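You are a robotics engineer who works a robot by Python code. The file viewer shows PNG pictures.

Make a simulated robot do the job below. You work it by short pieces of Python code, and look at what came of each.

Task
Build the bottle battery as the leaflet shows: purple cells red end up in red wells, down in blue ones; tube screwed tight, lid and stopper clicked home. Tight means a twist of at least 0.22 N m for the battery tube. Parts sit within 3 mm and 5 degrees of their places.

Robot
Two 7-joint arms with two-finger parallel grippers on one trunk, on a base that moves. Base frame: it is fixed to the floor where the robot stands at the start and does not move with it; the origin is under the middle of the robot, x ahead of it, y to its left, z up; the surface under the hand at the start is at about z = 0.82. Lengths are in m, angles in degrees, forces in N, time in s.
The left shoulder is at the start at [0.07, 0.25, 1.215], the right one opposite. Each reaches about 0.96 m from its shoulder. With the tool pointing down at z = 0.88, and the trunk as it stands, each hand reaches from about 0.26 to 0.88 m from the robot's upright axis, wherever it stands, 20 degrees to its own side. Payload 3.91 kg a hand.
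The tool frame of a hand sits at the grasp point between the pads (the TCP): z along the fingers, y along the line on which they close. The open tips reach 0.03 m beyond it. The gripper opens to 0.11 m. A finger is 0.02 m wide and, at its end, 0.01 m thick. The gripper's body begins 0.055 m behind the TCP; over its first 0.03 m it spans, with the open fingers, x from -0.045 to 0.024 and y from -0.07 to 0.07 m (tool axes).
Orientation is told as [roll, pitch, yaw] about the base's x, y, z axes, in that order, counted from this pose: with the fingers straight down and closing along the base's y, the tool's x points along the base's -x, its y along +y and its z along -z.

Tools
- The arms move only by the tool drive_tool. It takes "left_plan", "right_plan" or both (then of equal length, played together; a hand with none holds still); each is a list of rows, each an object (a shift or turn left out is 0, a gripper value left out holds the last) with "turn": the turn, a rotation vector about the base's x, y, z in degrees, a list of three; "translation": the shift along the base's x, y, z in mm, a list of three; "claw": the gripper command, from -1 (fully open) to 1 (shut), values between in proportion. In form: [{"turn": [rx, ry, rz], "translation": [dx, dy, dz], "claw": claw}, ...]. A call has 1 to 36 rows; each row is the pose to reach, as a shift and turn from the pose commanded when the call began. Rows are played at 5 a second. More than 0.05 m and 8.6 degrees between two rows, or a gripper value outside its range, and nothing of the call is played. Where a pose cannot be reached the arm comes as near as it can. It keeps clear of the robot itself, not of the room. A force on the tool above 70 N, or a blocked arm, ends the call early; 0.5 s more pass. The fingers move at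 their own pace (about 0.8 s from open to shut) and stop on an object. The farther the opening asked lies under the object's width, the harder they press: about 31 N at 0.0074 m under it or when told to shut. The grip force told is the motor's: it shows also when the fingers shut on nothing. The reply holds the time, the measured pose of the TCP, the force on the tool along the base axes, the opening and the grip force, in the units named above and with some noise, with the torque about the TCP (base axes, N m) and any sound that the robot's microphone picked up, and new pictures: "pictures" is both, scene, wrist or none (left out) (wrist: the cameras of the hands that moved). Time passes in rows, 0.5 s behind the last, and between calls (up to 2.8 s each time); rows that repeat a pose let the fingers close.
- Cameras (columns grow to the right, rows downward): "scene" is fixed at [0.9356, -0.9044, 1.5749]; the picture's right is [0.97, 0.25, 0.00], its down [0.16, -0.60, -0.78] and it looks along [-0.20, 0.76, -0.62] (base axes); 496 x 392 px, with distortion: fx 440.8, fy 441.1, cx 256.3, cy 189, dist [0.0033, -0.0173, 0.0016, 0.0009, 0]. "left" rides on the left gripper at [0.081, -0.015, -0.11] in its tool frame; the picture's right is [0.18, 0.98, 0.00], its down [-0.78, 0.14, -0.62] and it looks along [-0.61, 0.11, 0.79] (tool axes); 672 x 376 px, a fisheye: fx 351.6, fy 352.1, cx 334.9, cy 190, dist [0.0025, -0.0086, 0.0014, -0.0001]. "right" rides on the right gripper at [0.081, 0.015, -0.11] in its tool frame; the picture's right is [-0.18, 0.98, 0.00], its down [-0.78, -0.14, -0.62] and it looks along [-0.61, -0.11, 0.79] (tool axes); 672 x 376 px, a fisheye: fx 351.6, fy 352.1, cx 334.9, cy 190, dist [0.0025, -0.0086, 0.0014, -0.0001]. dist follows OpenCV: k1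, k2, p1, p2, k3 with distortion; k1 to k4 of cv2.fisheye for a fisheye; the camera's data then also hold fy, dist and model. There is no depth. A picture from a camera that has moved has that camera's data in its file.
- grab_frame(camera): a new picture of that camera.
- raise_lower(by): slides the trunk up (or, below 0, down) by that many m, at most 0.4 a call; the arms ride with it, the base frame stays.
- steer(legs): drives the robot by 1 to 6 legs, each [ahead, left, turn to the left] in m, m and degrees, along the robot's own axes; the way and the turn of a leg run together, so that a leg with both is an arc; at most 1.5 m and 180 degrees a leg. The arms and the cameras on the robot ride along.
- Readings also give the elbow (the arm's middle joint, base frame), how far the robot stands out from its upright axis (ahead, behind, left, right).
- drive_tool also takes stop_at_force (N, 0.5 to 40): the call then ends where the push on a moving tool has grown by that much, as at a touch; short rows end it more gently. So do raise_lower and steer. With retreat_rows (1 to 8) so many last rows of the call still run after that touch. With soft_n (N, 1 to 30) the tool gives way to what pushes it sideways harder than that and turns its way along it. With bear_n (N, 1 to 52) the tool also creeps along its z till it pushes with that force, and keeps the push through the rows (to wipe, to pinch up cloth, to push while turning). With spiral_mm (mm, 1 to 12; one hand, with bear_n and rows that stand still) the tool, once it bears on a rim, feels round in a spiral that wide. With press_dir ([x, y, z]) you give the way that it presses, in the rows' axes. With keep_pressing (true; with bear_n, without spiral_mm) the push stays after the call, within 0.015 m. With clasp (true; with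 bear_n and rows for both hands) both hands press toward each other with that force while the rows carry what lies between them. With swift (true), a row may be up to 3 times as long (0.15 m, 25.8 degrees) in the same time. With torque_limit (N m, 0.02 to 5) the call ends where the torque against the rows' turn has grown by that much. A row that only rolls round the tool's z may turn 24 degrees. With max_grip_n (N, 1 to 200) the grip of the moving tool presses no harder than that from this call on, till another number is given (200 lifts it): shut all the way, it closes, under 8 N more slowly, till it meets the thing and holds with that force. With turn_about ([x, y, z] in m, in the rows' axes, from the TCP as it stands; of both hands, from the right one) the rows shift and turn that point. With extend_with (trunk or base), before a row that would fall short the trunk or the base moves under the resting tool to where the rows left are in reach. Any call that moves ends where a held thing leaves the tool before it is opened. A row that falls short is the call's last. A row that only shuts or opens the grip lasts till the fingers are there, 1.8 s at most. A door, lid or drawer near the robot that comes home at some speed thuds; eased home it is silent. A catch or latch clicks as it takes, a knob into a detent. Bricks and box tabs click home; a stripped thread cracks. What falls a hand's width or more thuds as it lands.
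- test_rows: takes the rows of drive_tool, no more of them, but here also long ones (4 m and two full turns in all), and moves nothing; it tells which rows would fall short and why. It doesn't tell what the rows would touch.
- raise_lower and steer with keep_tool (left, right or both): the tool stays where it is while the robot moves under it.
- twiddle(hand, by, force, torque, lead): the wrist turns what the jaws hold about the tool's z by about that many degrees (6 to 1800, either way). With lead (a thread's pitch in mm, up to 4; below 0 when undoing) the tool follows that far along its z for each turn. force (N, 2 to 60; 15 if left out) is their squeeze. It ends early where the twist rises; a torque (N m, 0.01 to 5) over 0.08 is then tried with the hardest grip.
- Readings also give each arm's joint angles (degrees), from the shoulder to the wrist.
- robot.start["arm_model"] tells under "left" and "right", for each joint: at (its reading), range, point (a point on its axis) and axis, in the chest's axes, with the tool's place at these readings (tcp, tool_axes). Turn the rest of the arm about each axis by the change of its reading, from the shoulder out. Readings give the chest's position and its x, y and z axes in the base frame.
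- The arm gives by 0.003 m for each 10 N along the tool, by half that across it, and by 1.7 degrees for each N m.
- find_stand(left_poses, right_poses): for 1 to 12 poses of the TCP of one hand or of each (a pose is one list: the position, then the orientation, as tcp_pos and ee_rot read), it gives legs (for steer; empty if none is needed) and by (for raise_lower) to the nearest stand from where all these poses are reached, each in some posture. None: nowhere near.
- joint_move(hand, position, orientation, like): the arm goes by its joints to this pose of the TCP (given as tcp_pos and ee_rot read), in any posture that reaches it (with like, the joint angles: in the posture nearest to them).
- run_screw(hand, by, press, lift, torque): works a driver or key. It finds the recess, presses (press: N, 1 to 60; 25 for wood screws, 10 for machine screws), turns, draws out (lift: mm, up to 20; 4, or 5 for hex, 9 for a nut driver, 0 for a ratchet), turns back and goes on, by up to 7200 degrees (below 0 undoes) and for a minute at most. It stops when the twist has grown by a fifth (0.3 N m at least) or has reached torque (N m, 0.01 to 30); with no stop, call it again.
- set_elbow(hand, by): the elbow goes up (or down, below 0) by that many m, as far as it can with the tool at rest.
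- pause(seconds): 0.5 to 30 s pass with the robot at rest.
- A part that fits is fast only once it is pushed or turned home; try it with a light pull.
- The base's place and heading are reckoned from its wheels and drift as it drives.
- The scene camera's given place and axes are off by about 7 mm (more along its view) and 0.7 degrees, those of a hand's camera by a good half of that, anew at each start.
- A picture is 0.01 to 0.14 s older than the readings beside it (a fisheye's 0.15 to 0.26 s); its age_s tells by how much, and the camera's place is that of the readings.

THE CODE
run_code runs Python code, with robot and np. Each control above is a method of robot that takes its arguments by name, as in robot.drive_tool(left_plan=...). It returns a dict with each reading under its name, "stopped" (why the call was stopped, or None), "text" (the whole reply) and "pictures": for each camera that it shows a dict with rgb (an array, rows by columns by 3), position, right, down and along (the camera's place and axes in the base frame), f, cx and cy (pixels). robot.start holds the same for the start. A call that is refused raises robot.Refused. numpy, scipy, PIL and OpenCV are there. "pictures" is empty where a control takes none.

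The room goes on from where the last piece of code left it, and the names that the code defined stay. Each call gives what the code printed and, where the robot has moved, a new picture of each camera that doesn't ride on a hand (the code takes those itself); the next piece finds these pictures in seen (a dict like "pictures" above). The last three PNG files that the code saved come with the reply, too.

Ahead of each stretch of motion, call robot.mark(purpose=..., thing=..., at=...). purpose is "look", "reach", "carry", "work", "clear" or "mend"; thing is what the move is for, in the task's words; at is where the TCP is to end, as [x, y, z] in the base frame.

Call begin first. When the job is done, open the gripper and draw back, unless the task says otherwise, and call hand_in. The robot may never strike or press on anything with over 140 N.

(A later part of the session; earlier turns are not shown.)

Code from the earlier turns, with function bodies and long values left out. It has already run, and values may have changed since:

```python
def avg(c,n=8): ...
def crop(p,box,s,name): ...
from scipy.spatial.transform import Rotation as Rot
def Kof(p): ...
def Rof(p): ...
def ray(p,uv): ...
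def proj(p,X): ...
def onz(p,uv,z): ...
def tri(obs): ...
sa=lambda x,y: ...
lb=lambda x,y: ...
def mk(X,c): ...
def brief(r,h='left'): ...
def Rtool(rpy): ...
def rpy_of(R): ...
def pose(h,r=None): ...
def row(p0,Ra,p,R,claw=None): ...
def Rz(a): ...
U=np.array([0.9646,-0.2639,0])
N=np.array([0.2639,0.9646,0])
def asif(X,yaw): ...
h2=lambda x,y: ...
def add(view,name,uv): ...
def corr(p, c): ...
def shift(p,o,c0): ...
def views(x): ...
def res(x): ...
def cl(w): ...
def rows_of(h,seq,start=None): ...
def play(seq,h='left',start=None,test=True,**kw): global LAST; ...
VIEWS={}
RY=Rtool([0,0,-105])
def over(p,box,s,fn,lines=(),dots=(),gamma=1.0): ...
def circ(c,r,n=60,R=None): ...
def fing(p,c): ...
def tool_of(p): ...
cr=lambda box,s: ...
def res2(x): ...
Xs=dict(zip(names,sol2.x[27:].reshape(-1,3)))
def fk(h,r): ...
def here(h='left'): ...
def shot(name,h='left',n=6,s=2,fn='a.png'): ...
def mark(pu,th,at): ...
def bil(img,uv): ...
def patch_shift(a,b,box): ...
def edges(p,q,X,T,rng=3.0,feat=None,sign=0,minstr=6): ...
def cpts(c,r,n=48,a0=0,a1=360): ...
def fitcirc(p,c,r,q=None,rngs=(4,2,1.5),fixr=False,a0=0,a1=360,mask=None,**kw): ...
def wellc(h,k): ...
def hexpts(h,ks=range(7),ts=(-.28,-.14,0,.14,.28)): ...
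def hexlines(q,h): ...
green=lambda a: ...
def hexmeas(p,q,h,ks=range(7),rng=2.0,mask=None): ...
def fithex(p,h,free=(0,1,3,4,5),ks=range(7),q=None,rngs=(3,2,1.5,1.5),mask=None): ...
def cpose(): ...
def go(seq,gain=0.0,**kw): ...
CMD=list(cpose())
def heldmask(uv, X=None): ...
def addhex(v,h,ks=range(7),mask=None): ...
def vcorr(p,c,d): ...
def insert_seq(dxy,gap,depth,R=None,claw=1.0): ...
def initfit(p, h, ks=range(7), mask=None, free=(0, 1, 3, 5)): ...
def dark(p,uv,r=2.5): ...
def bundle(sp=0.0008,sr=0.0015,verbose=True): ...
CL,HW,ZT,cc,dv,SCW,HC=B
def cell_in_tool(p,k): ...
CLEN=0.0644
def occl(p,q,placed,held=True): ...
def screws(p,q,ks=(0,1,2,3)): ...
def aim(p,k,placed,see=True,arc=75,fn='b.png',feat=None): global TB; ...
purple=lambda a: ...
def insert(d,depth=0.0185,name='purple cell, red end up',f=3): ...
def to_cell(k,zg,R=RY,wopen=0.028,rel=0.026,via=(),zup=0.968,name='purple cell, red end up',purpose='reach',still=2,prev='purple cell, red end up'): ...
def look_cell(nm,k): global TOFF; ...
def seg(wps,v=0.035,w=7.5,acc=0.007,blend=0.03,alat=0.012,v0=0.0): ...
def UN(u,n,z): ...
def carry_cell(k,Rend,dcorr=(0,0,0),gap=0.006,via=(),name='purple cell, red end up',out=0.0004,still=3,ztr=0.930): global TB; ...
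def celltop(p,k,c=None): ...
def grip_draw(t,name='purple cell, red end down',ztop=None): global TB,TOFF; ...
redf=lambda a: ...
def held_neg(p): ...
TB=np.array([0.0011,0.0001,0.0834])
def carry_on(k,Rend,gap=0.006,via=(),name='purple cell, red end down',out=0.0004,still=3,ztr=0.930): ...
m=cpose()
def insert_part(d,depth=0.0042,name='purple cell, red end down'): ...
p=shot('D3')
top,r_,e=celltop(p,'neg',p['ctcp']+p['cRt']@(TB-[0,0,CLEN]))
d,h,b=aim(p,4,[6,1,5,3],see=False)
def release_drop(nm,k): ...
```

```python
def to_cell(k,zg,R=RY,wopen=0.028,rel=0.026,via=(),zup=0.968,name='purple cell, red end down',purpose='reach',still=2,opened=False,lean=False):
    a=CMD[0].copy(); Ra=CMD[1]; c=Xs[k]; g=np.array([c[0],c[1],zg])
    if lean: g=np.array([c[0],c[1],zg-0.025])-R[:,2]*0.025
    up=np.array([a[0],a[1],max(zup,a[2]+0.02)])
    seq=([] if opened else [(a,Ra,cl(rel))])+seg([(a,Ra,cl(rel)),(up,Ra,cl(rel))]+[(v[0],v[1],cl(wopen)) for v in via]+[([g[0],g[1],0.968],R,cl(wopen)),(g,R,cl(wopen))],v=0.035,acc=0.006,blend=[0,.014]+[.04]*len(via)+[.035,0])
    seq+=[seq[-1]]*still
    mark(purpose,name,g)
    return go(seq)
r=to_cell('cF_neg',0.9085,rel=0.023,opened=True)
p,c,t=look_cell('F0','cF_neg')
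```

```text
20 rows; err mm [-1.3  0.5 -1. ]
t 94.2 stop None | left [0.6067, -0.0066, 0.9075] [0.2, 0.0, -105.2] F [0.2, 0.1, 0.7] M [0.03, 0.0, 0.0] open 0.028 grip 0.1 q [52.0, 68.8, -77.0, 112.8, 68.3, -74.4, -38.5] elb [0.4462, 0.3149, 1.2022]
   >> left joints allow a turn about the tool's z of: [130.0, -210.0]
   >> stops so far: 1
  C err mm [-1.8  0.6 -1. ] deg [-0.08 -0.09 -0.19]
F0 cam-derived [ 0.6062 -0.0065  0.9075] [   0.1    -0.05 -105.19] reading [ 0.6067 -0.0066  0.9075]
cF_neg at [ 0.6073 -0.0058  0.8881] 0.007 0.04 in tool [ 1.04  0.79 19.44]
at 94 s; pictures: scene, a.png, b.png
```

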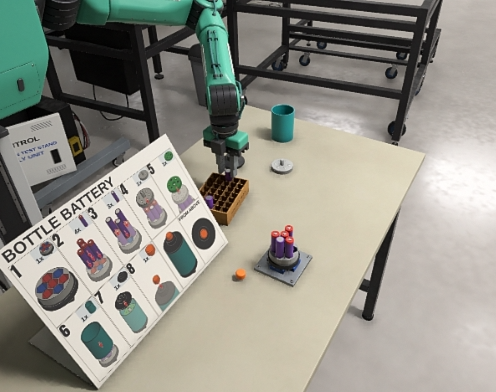

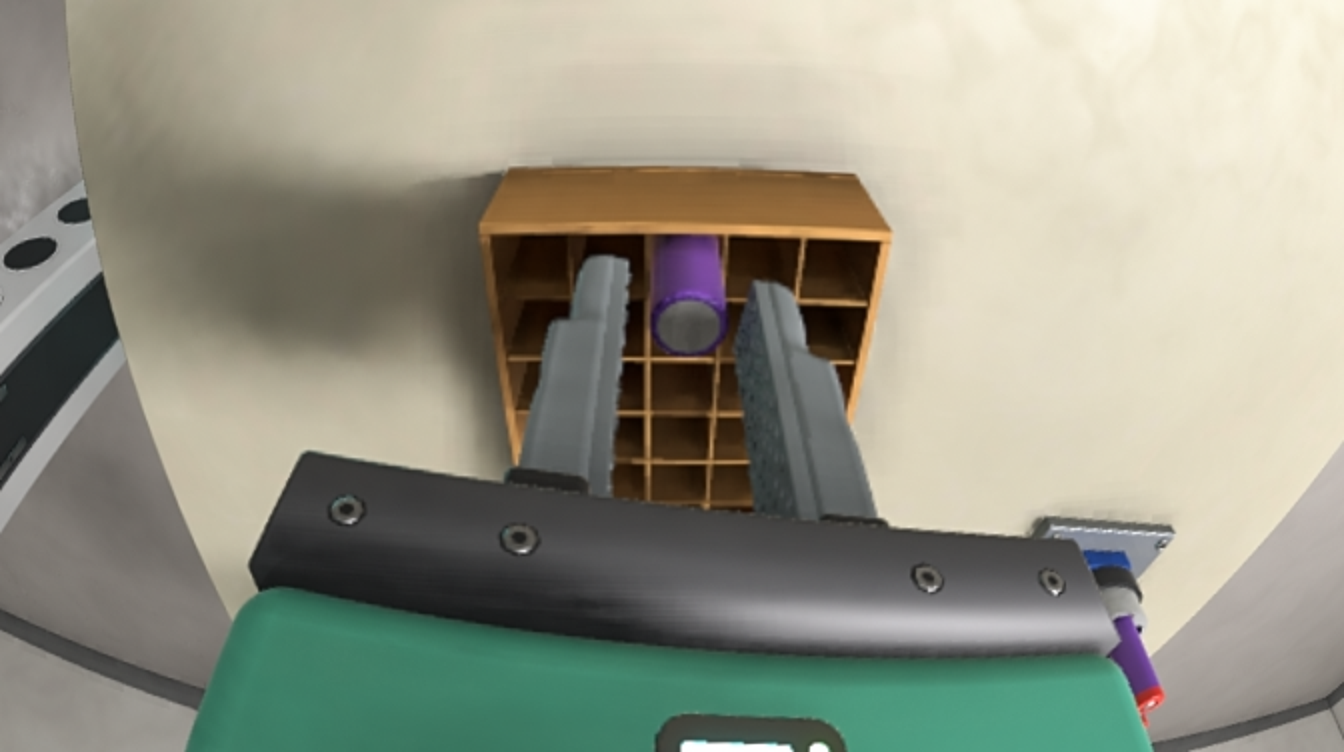

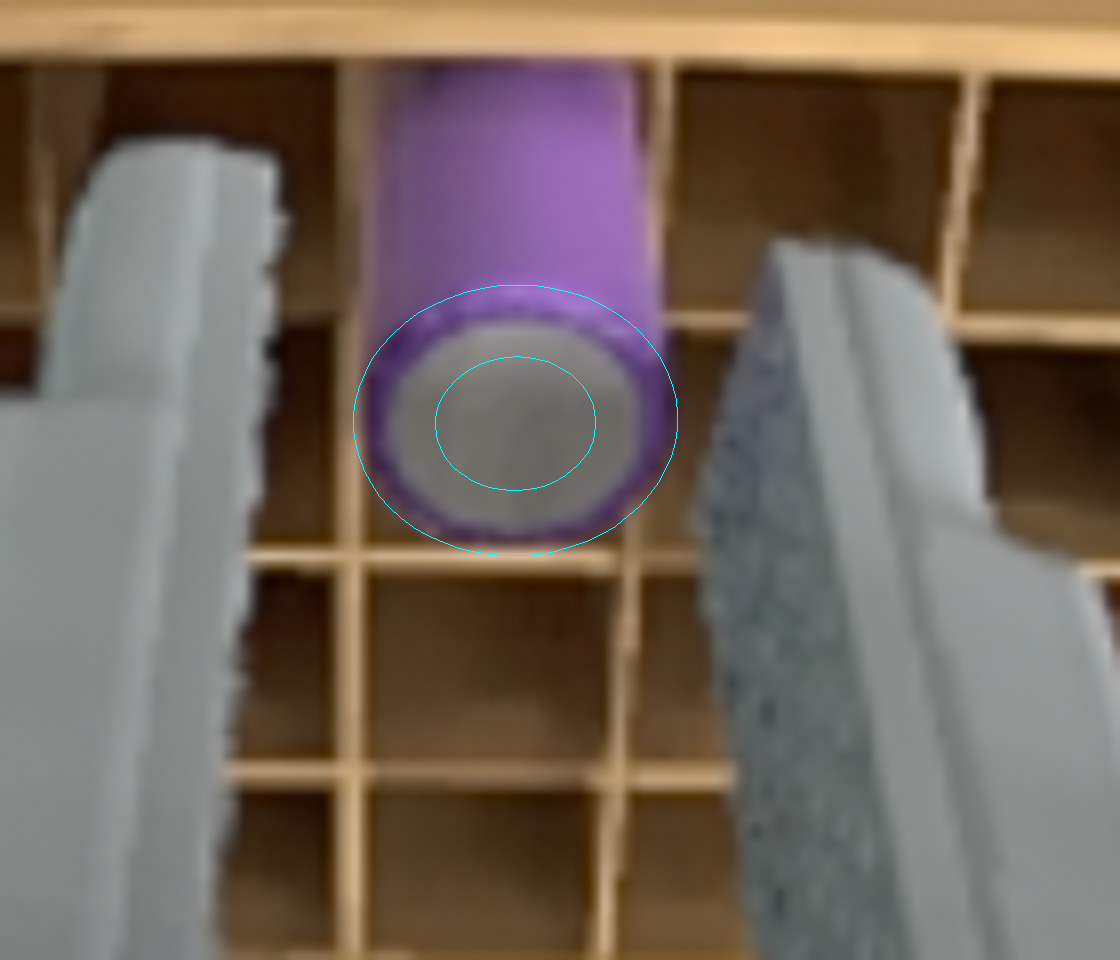

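```python
m=cpose(); dc=m[1][:,1]*(t[1]-0.0001)
CMD[0]=CMD[0]+0.6*(m[0]-CMD[0])
TOFF=np.array([t[0],0.0001,t[2]])
R128=Rtool([0,0,-128])
r=carry_cell(0,R128,dcorr=dc,name='purple cell, red end down')
p=shot('F1')
top,band,cb,u2,u3=held_neg(p)
d,h,b=aim(p,0,[6,1,5,3,4],see=False)
```

```text
bottom in tool [ 0.0011 -0.      0.0838]
30 rows; err mm [-0.8 -0.1  0.1]
t 100.5 stop None | left [0.8282, -0.2323, 0.9577] [0.1, 0.0, -127.7] F [0.1, 0.3, 0.1] M [-0.01, 0.01, -0.02] open 0.0172 grip 31.8 q [70.4, 25.9, -74.5, 56.3, 71.7, -85.3, -77.8] elb [0.5701, 0.0397, 1.1832]
   >> left joints allow a turn about the tool's z of: [90.0, -260.0]
   >> stops so far: 1
  C err mm [-0.7 -0.9  0.8] deg [-0.16 -0.07  0.3 ]
F1 cam-derived [ 0.8283 -0.2331  0.9585] [   0.16   -0.08 -127.7 ] reading [ 0.8282 -0.2323  0.9577]
top [ 0.52 -0.03 19.44] 0.04 band [ 0.17  0.69 77.64] 0.17 end [ 0.51 -0.03 82.54] 0.04 prior [ 1.1  -0.02 83.84]
holder [ 0.8086 -0.2365] d [-0.9 -0.2] 0.11 26
screws {0: [-0.6, -0.6], 1: [-0.7, -0.4], 2: [8.8, -6.9], 3: [-0.9, -0.1]}
shift mm [-0.67  0.87 -6.81]
at 101 s; pictures: scene, a.png, b.png
```

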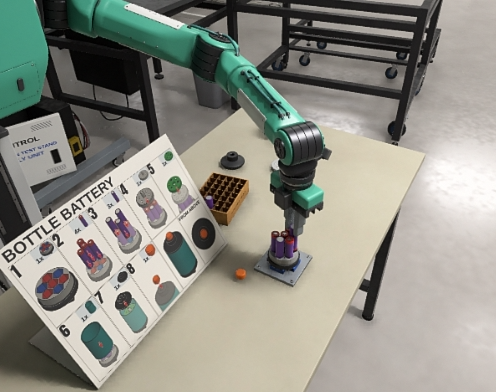

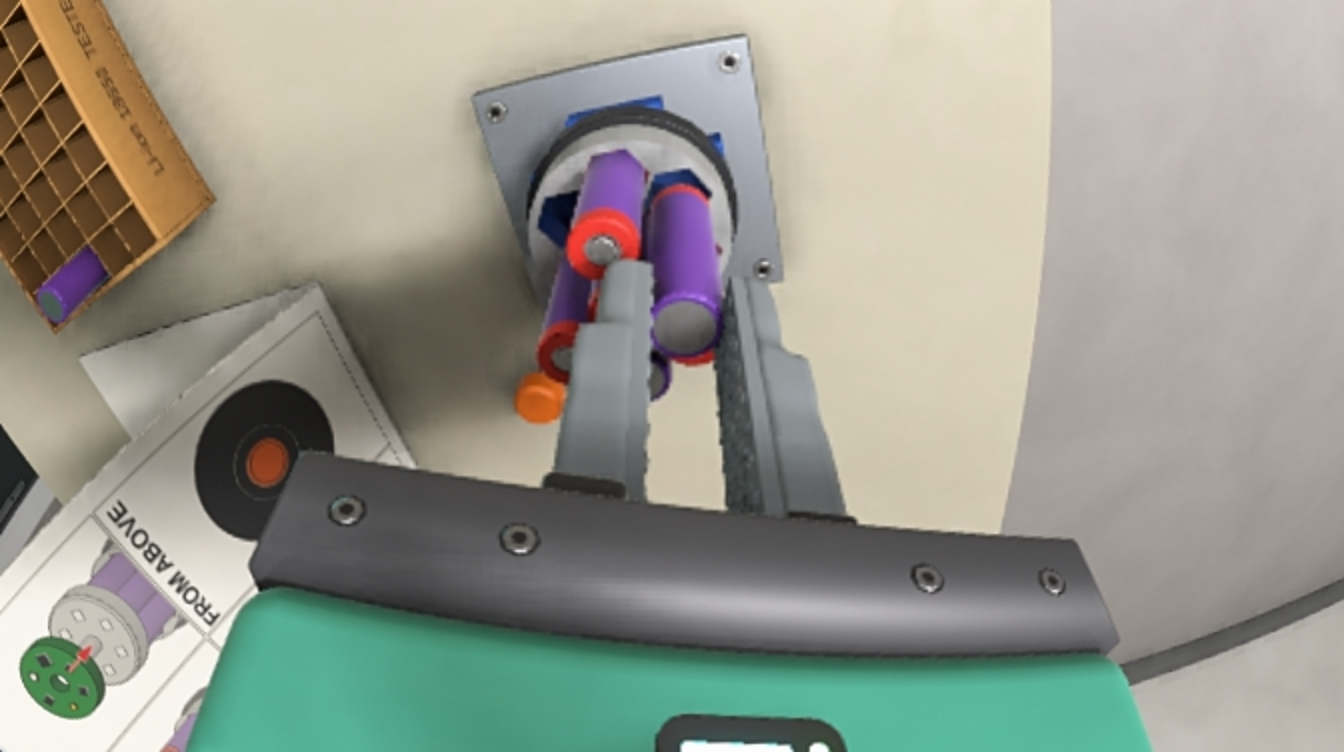

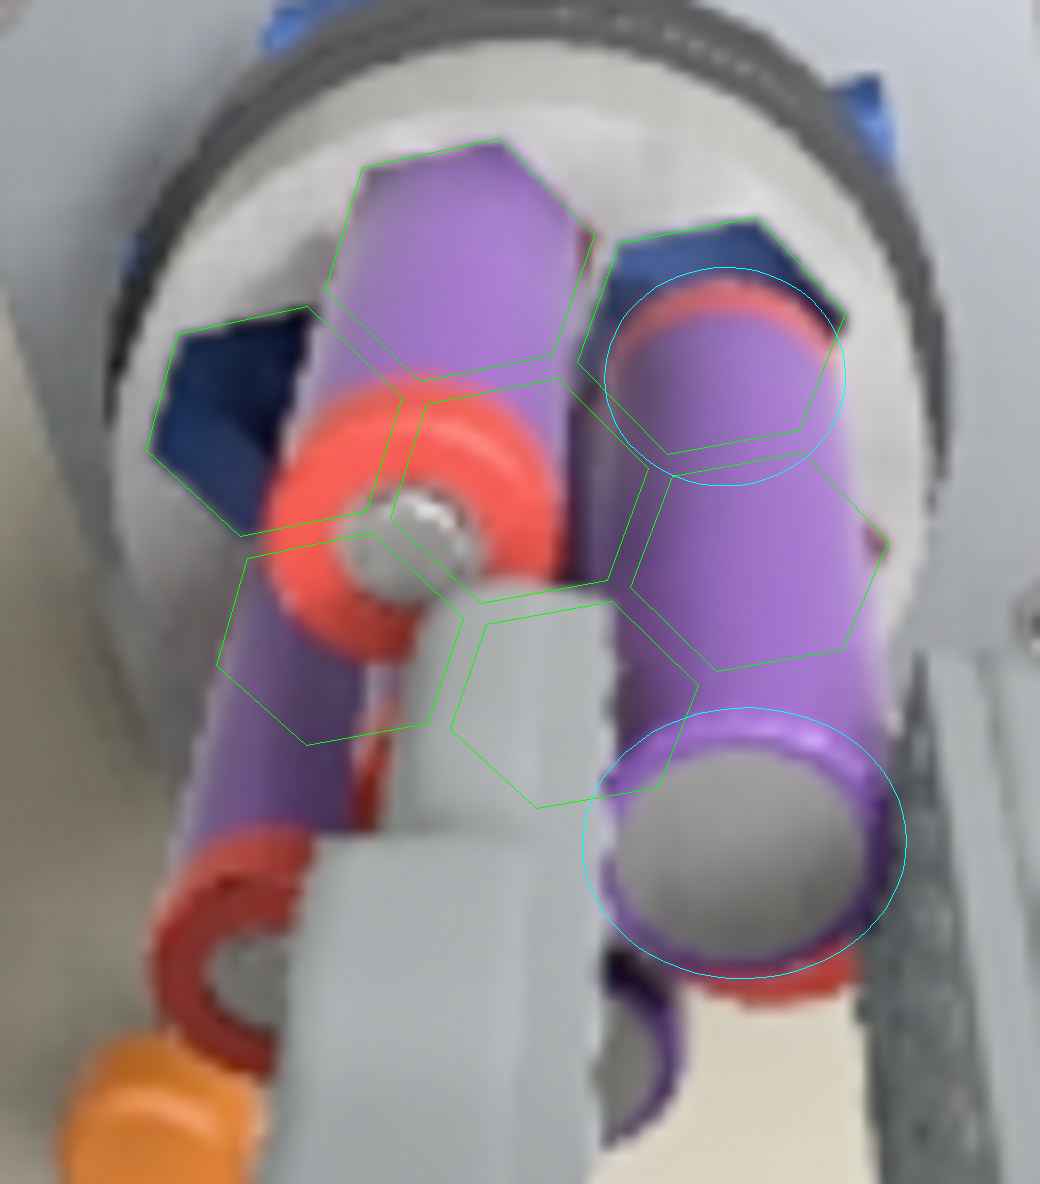

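```python
TB2=np.array([0.0003,0.0,0.0838]); d=d+p['cRt']@(TB-TB2); TB=TB2; print(d*1000)
r=insert_part(d,depth=0.004); p=shot('F2',fn=None)
d2,h,b=aim(p,0,[6,1,5,3,4],see=False,fn='c.png')
top,r_,e=celltop(p,'neg',p['ctcp']+p['cRt']@(TB-[0,0,CLEN])); tt=p['cRt'].T@(top-p['ctcp']); print('top',(tt*1000).round(2))
if d2[2]>0.0028 and np.hypot(*d2[:2])<0.0009 and abs(tt[0]-0.0005)<0.0006: release_drop('F3',0)
```

```text
[-0.1958  1.5119 -6.8469]
8 rows; err mm [-0.9  0.4  0.3]
t 102.4 stop None | left [0.8279, -0.2303, 0.9471] [0.1, 0.0, -127.7] F [0.7, -0.1, -0.4] M [0.0, 0.0, -0.01] open 0.0172 grip 30.7 q [69.7, 25.7, -74.5, 55.6, 71.3, -84.5, -78.2] elb [0.5714, 0.0396, 1.1823]
   >> left joints allow a turn about the tool's z of: [90.0, -260.0]
   >> stops so far: 1
  C err mm [-0.  -0.4  1.5] deg [-0.11  0.06  0.33]
depth reached mm 3.3
F2 cam-derived [ 0.8287 -0.2311  0.9483] [   0.02   -0.13 -127.67] reading [ 0.8279 -0.2303  0.9471]
holder [ 0.8089 -0.2361] d [-0.6  0.2] 0.08 15
screws {0: [-0.5, -0.3], 1: [-0.8, 0.2], 2: [9.8, -3.7], 3: [0.3, 0.4]}
shift mm [-0.16 -0.15  3.32]
top [ 0.53 -0.04 19.4 ]
3 rows; err mm [0.9 0.5 0.3]
t 103.4 stop None | left [0.8297, -0.2302, 0.9477] [0.2, -0.1, -128.2] F [-0.6, -0.9, -0.1] M [0.01, 0.0, 0.0] open 0.0231 grip 0.1 q [69.7, 25.7, -74.5, 55.6, 71.4, -84.6, -78.7] elb [0.5731, 0.0387, 1.1805]
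   >> left joints allow a turn about the tool's z of: [90.0, -260.0]
   >> stops so far: 1
  C err mm [0.2 0.6 1.2] deg [-0.07  0.07 -0.18]
F3 cam-derived [ 0.829  -0.2301  0.9486] [  -0.02   -0.1  -128.18] reading [ 0.8297 -0.2302  0.9477]
top against a seated top, mm [0.36 0.66] 0.00702 0.03
at 103 s; pictures: scene, c.png, a.png, b.png
```

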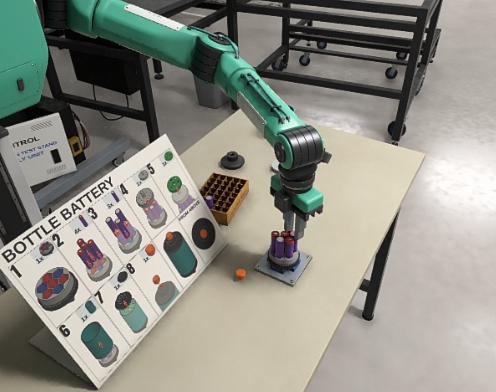

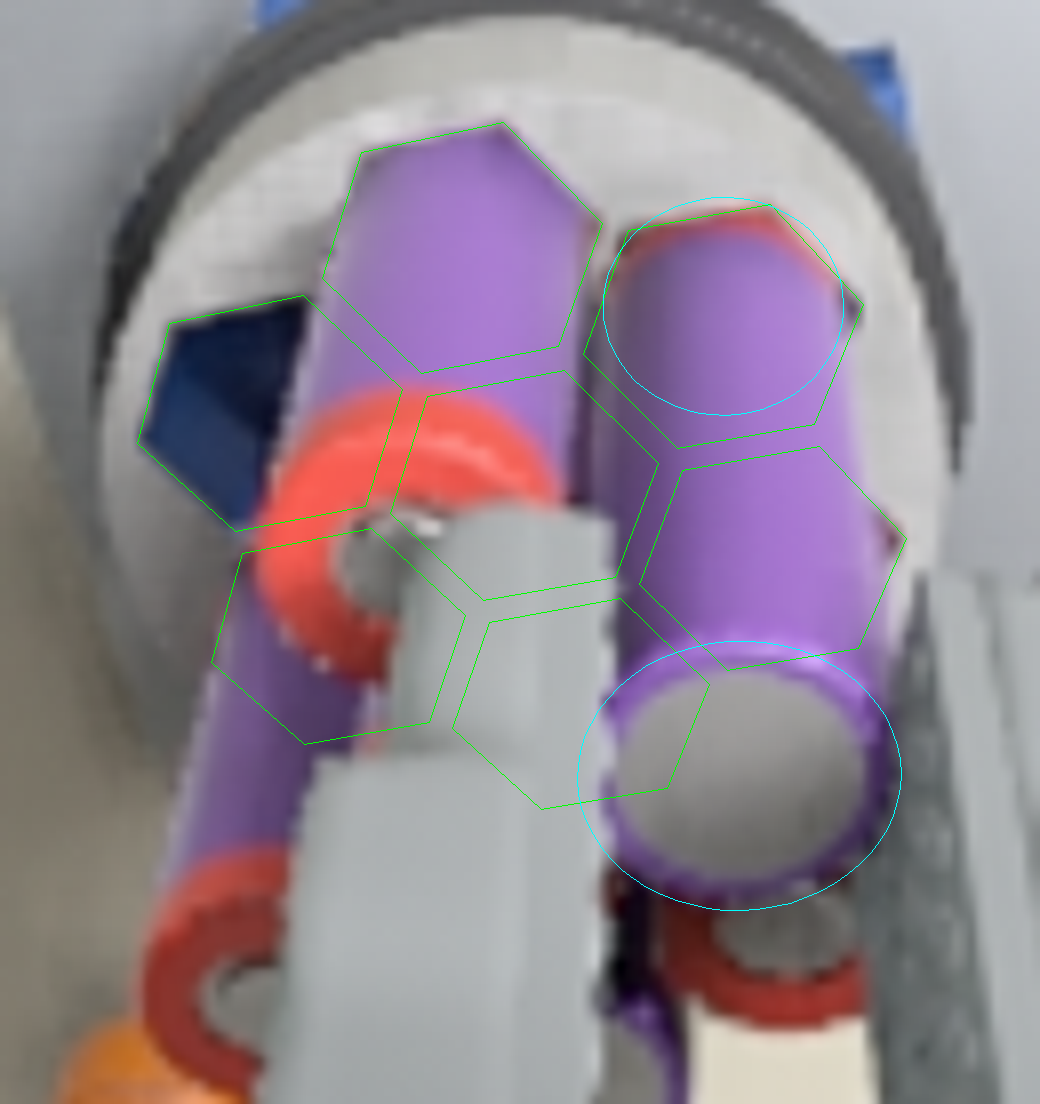

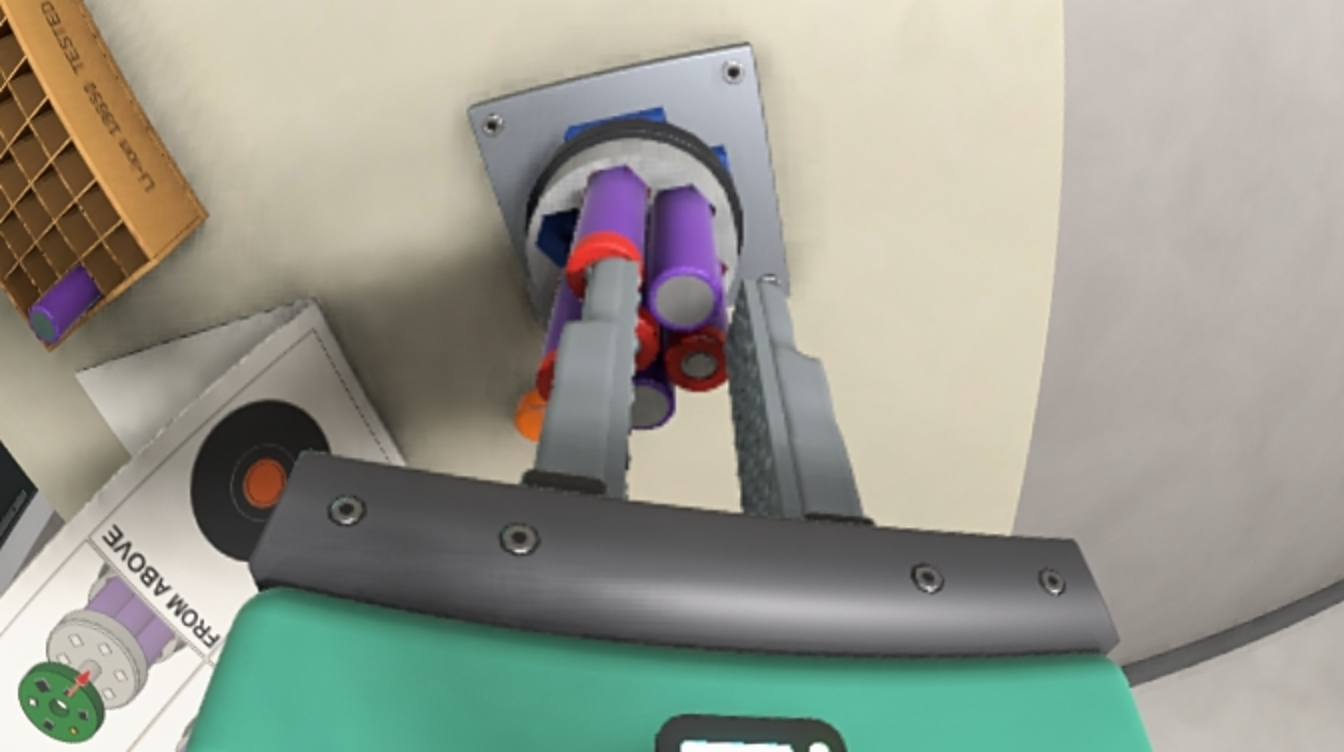

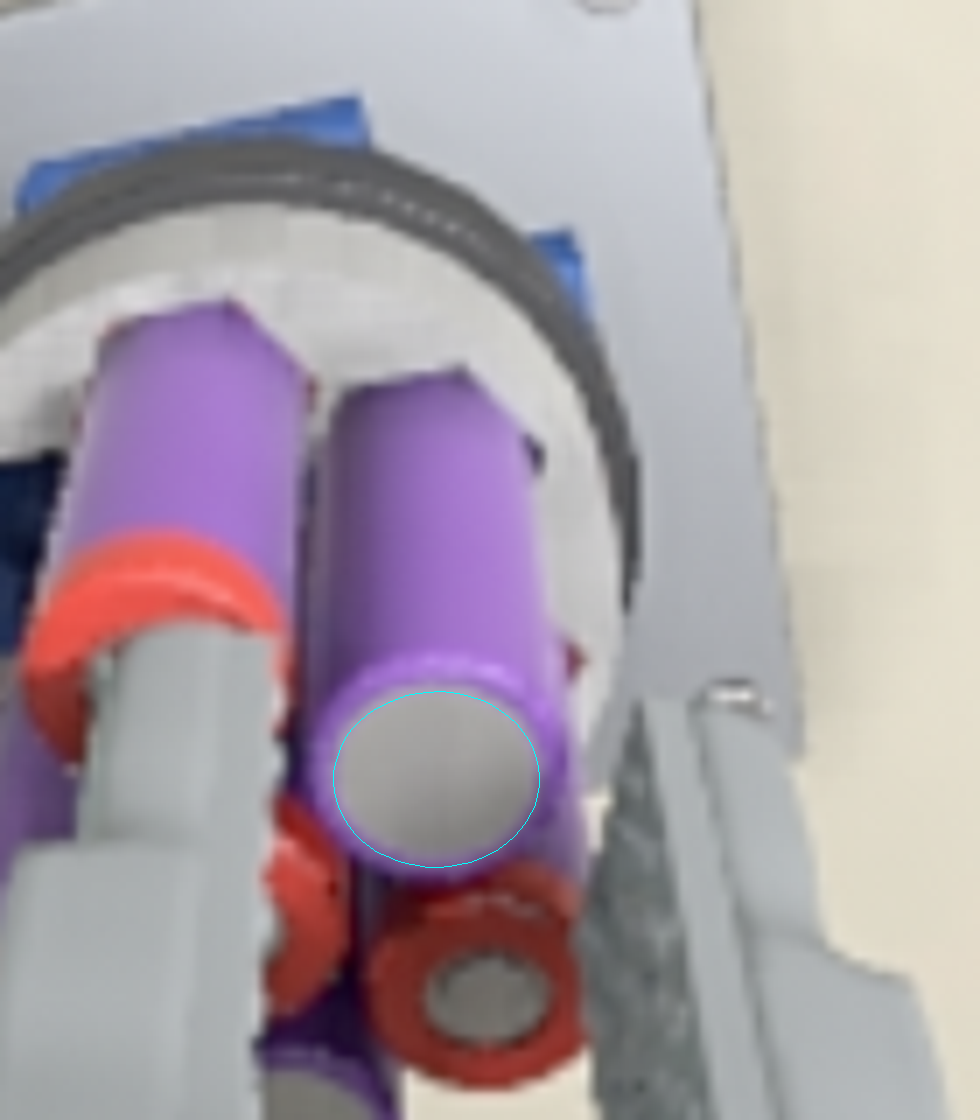

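```python
Q=lambda v:corr(VIEWS[v],CL)
X,e=tri([(Q('w2'),h2(287,133)),(Q('G1'),h2(299,196)),(Q('F1'),h2(318,283)),(Q('D2'),h2(308,73))]); print(X,X@U,X@N,e)
# side edge as the meeting of view planes
pl=[]
for v,a_,b_ in (('w2',(288,140),(322,449)),('G1',(300,200),(327,450)),('F1',(320,285),(415,465)),('D1',(720,447),(672,505))):
    q=Q(v); n_=np.cross(ray(q,h2(*a_)),ray(q,h2(*b_))); n_/=np.linalg.norm(n_); pl.append((n_,n_@q['position']))
for z in (0.85,0.95,1.0,1.08):
    A_=np.array([n_[:2] for n_,d_ in pl[:3]]); b_=np.array([d_-n_[2]*z for n_,d_ in pl[:3]]); s=np.linalg.lstsq(A_,b_,rcond=None)[0]; print(z,s,np.r_[s,0]@U,np.r_[s,0]@N)
for v,uv in (('D1',(337,331)),('C0',(257,324)),('D0',(301,391))):
    X=onz(Q(v),h2(*uv),0.824); print(v,X,X@U,X@N)
print('B',Xs['cB_neg']@U,Xs['cB_neg']@N)
RB=Rot.from_rotvec(-np.radians(9)*U).as_matrix()@RY; print(RB[:,2],RB[:,2]@N,rpy_of(RB))
over(VIEWS['F3'],(0,280,120,376),10,'a.png')
```

```text
[ 0.6723 -0.2034  0.8323] 0.7022050092926997 -0.018806284880366876 [[1.2, 0.8], [-1.0, -0.8], [-0.7, 0.1], [0.7, 0.3]]
0.85 [ 0.6305 -0.3849] 0.7096980633664418 -0.20486043112023683
0.95 [ 0.7139 -0.3083] 0.7700317987966797 -0.10900074779836234
1.0 [ 0.7557 -0.2701] 0.8001986665117985 -0.06107090613743395
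1.08 [ 0.8225 -0.2088] 0.848465654855989 0.015616840520071977
D1 [ 0.486  -0.1516  0.824 ] 0.5088446917519107 -0.017989568874157643
C0 [ 0.4859 -0.1519  0.824 ] 0.5087711692917534 -0.018295211461177196
D0 [ 0.4872 -0.1502  0.824 ] 0.5096052659585627 -0.016287548716010722
B 0.60885734 0.032412380000000025
[-0.0413 -0.1509 -0.9877] -0.15644947852555396 [  -0.0477   -9.0003 -104.9962]
at 103 s; pictures: a.png
```

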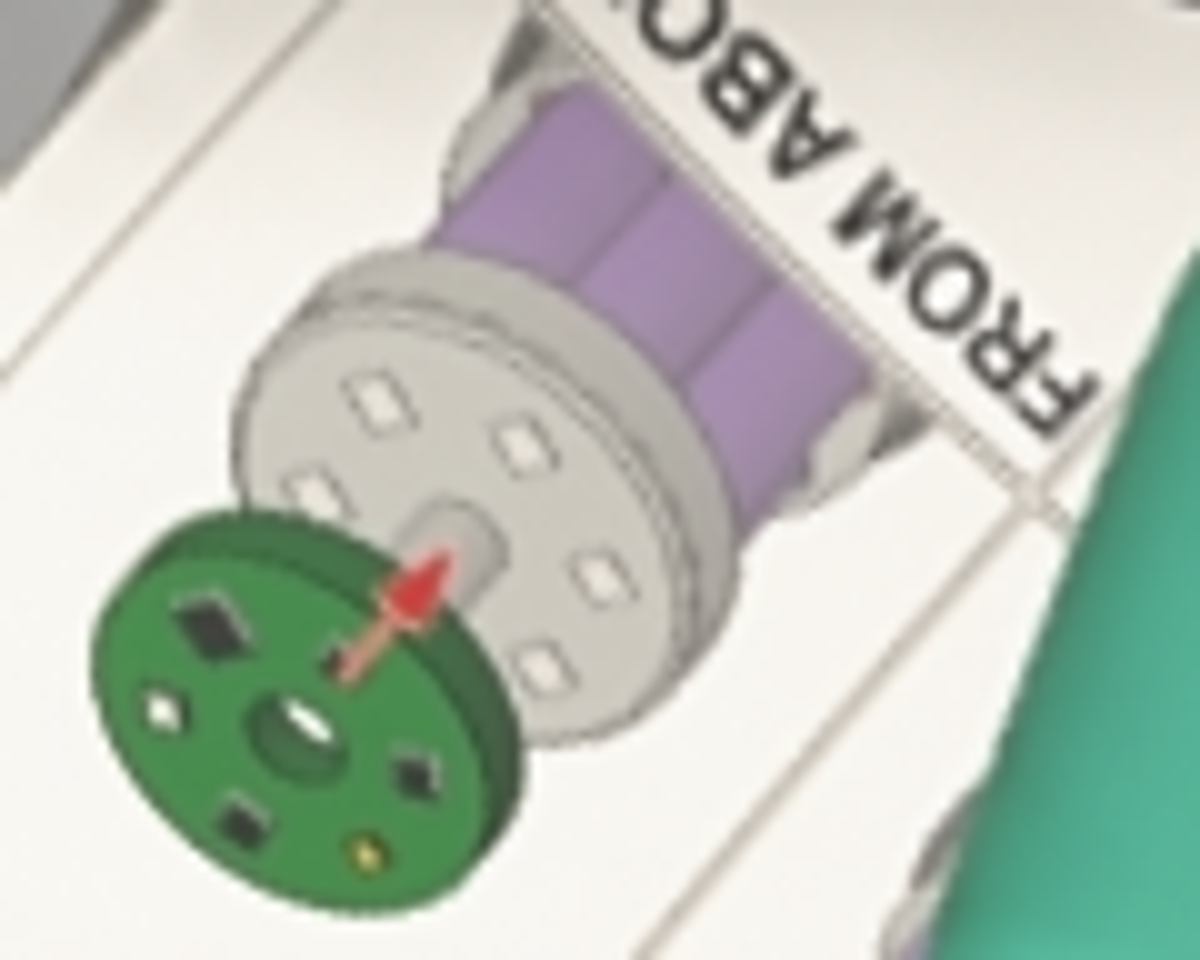

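```python
r=to_cell('cB_neg',0.9080,R=RB,rel=0.023,opened=True,lean=True,via=[(UN(0.73,0.042,0.972),Rot.from_rotvec(-np.radians(7)*U).as_matrix()@Rtool([0,0,-110]))])
p,c,t=look_cell('B0','cB_neg')
```

```text
19 rows; err mm [0.6 1.5 1.3]
t 107.3 stop None | left [0.5974, -0.1241, 0.909] [-0.3, -9.2, -105.1] F [0.7, 0.5, -1.2] M [-0.03, 0.0, 0.02] open 0.0272 grip 0.1 q [50.6, 56.2, -72.4, 110.5, 69.6, -74.9, -32.2] elb [0.4824, 0.2519, 1.1543]
   >> left joints allow a turn about the tool's z of: [140.0, -210.0]
   >> stops so far: 1
  C err mm [-0.8  0.5  0.9] deg [-0.11  0.3   0.  ]
B0 cam-derived [ 0.5961 -0.1251  0.9086] [  -0.31   -9.18 -104.95] reading [ 0.5974 -0.1241  0.909 ]
cB_neg at [ 0.5948 -0.1279  0.8881] 0.0071 0.04 in tool [ 0.34 -0.4  20.71]
at 107 s; pictures: scene, a.png, b.png
```

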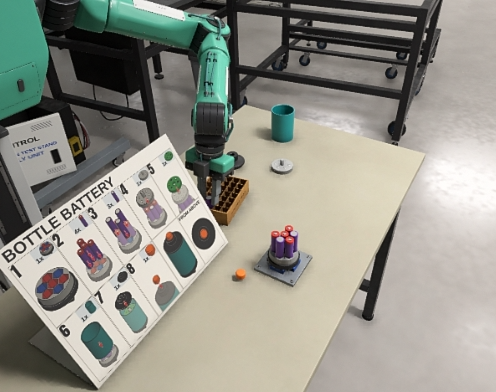

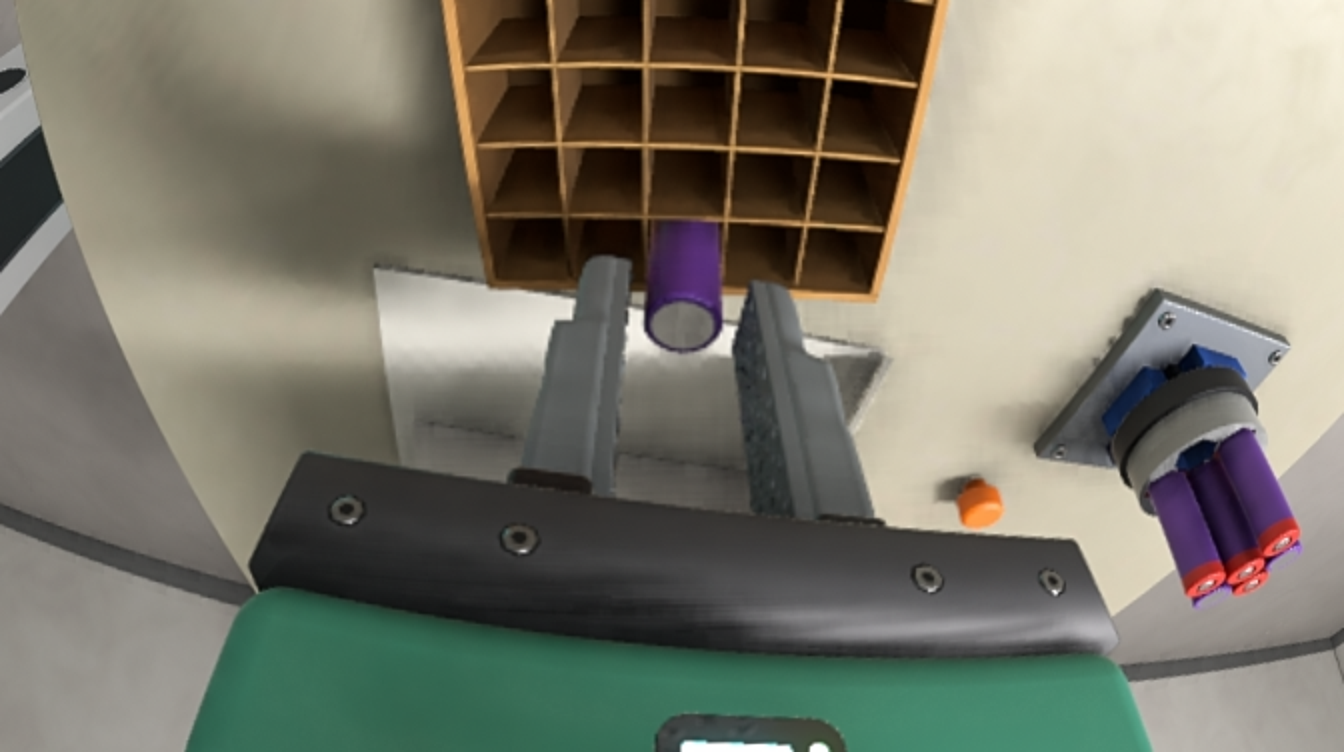

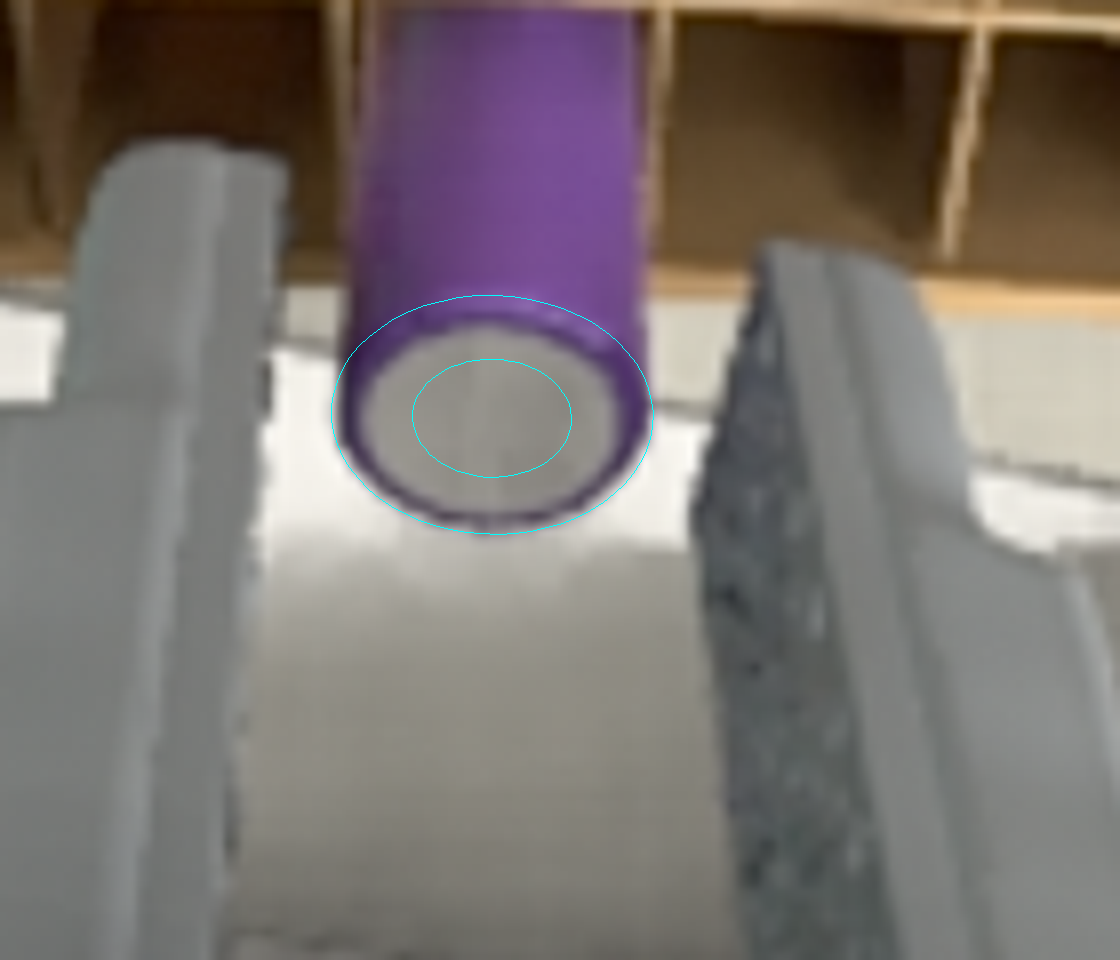

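```python
m=cpose(); dc=m[1][:,1]*(t[1]-0.0001)*0.8
TOFF=np.array([t[0],0.0001,t[2]])
RB2=Rz(52)@RB
r=carry_cell(2,RB2,dcorr=dc,name='purple cell, red end down',via=[(UN(0.71,0.05,1),Rz(12)@RB)])
p=shot('B1')
top,band,cb,u2,u3=held_neg(p)
d,h,b=aim(p,2,[6,1,5,3,4,0],see=False)
print('top',top,'end',cb)
```

```text
bottom in tool [0.0106 0.0004 0.0843]
29 rows; err mm [ 0.4 -0.4 -0. ]
t 113.4 stop None | left [0.7935, -0.2199, 0.9587] [-0.1, -8.8, -53.2] F [0.0, 0.1, -0.3] M [0.02, 0.05, -0.03] open 0.0168 grip 30.8 q [64.0, 34.7, -68.5, 74.4, 67.4, -80.7, 3.8] elb [0.5532, 0.1048, 1.1601]
   >> left joints allow a turn about the tool's z of: [180.0, -220.0]
   >> stops so far: 1
  C err mm [0.2 0.6 1.5] deg [-0.02  0.1  -0.27]
B1 cam-derived [ 0.7932 -0.2188  0.9602] [ -0.14  -8.96 -53.25] reading [ 0.7935 -0.2199  0.9587]
top [ 0.6   0.06 20.67] 0.05 band [ 9.85  0.14 78.13] 0.1 end [10.8  -0.16 82.94] 0.04 prior [10.62  0.44 84.29]
holder [ 0.8101 -0.2359] d [0.6 0.4] 0.05 13
screws {0: [1.0, 0.0], 1: [1.2, 0.1], 2: [0.5, -0.3], 3: [2.8, -0.9]}
shift mm [ 0.92 -0.45 -7.5 ]
top [ 0.7948 -0.2209  0.9397] end [ 0.7943 -0.2208  0.8766]
at 113 s; pictures: scene, a.png, b.png
```

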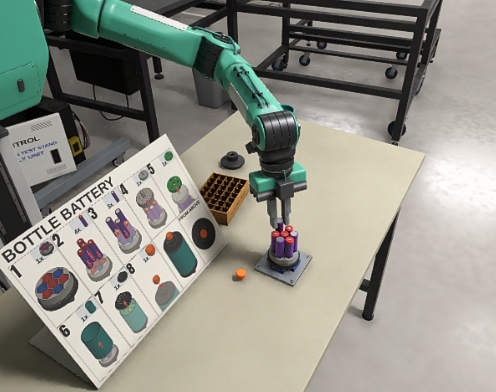

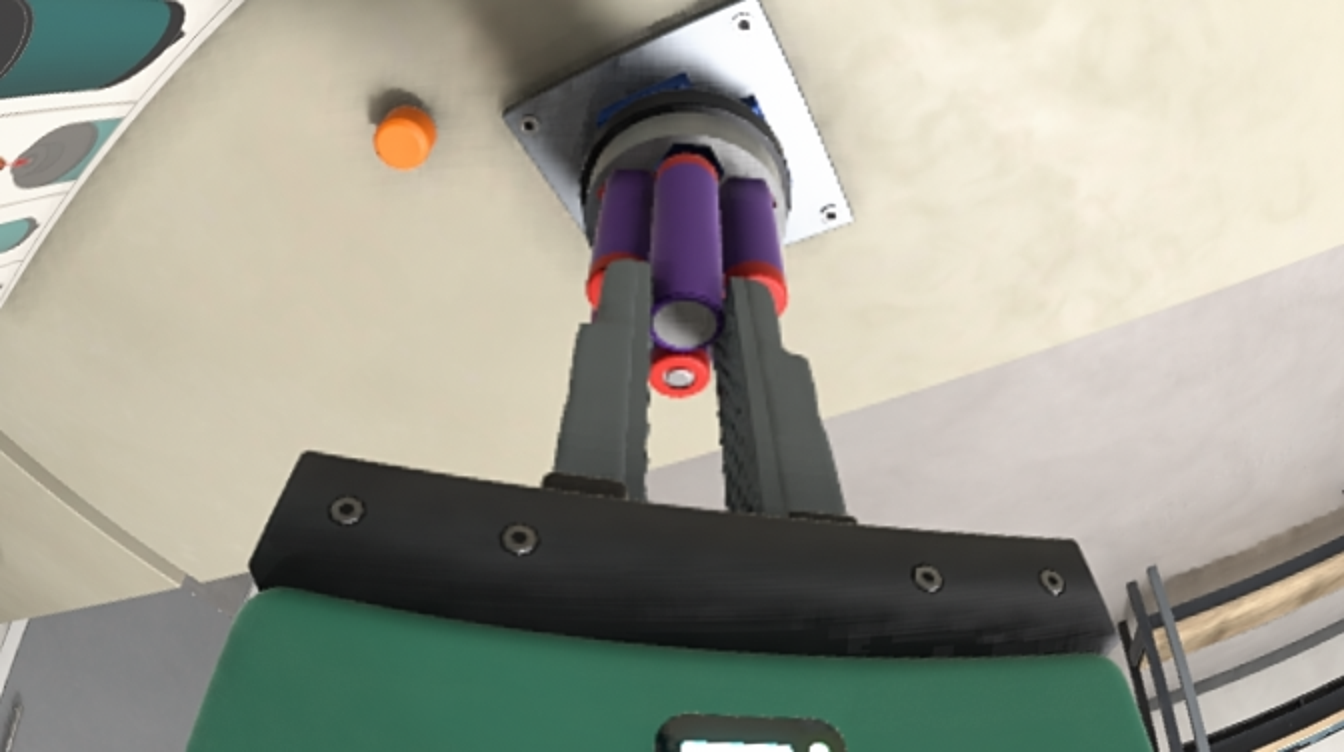

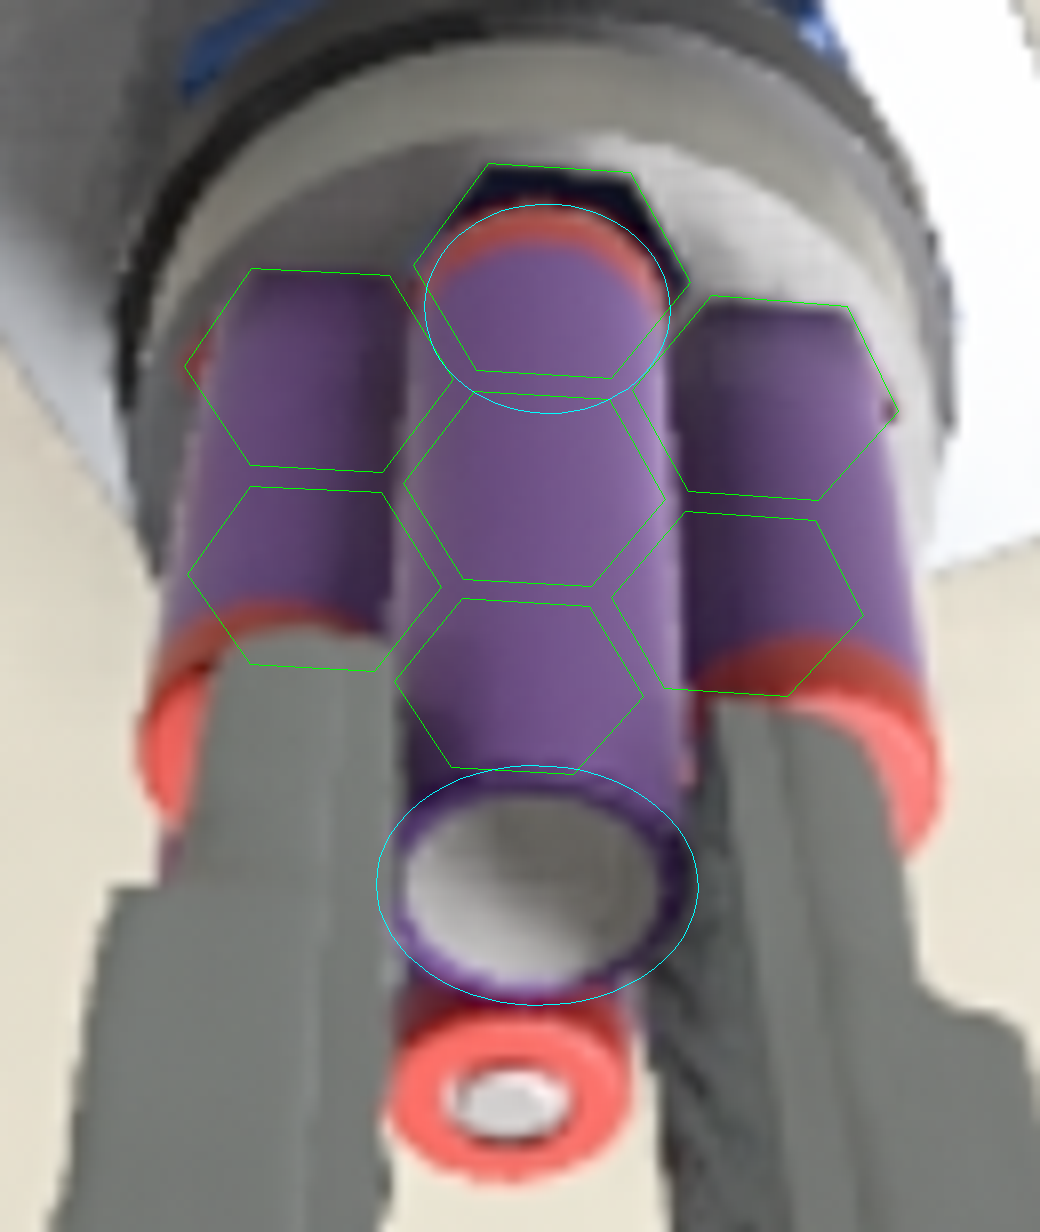

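```python
TB2=np.array([0.0107,-0.0001,0.0843]); d=d+p['cRt']@(TB-TB2)+[-0.00015,0.0002,0.0004]; TB=TB2; print(d*1000)
r=insert_part(d,depth=0.005); p=shot('B2',fn=None)
d2,h,b=aim(p,2,[6,1,5,3,4,0],see=False,fn='c.png')
top,r_,e=celltop(p,'neg',p['ctcp']+p['cRt']@TB+[0,0,CLEN]); tt=p['cRt'].T@(top-p['ctcp']); print('top',(tt*1000).round(2))
if d2[2]>0.003 and np.hypot(*d2[:2])<0.001 and abs(tt[0]-0.0006)<0.0006: release_drop('B3',2)
```

```text
[ 1.2508  0.0114 -7.0741]
8 rows; err mm [-1.1  1.5  1.3]
t 115.4 stop None | left [0.7932, -0.218, 0.9479] [-0.1, -8.8, -53.2] F [0.5, 0.7, -0.8] M [-0.03, -0.02, -0.03] open 0.0168 grip 31.1 q [63.2, 34.4, -68.6, 73.6, 67.0, -79.7, 3.3] elb [0.5521, 0.1028, 1.1514]
   >> left joints allow a turn about the tool's z of: [170.0, -220.0]
   >> stops so far: 1
  C err mm [-0.2  0.5  1.2] deg [-0.    0.06 -0.28]
depth reached mm 5.3
B2 cam-derived [ 0.7941 -0.2189  0.9478] [ -0.1   -8.96 -53.27] reading [ 0.7932 -0.218   0.9479]
numpy/_core/fromnumeric.py:3860: RuntimeWarning: Mean of empty slice.
  return _methods._mean(a, axis=axis, dtype=dtype,
numpy/_core/_methods.py:144: RuntimeWarning: invalid value encountered in scalar divide
  ret = ret.dtype.type(ret / rcount)
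holder [ 0.8095 -0.2363] d [0. 0.] nan 0
screws {0: [0.7, -0.2], 1: [0.1, -0.1], 2: [0.5, -0.1], 3: [3.1, -1.2]}
shift mm [-0.15 -0.58  4.9 ]
top [ 0.64  0.05 20.69]
3 rows; err mm [-0.7  1.6  1.2]
t 116.6 stop None | left [0.7936, -0.2179, 0.9484] [-0.1, -8.8, -53.2] F [-0.4, -0.4, -1.0] M [0.03, 0.02, 0.01] open 0.0229 grip 0.0 q [63.2, 34.4, -68.6, 73.5, 67.0, -79.8, 3.2] elb [0.5527, 0.1054, 1.1534]
   >> left joints allow a turn about the tool's z of: [170.0, -220.0]
   >> stops so far: 1
  C err mm [0.6 1.8 0.9] deg [ 0.04  0.13 -0.27]
B3 cam-derived [ 0.7949 -0.2176  0.9481] [ -0.13  -8.89 -53.25] reading [ 0.7936 -0.2179  0.9484]
top against a seated top, mm [0.96 1.71] 0.00713 0.06
at 117 s; pictures: scene, c.png, a.png, b.png
```

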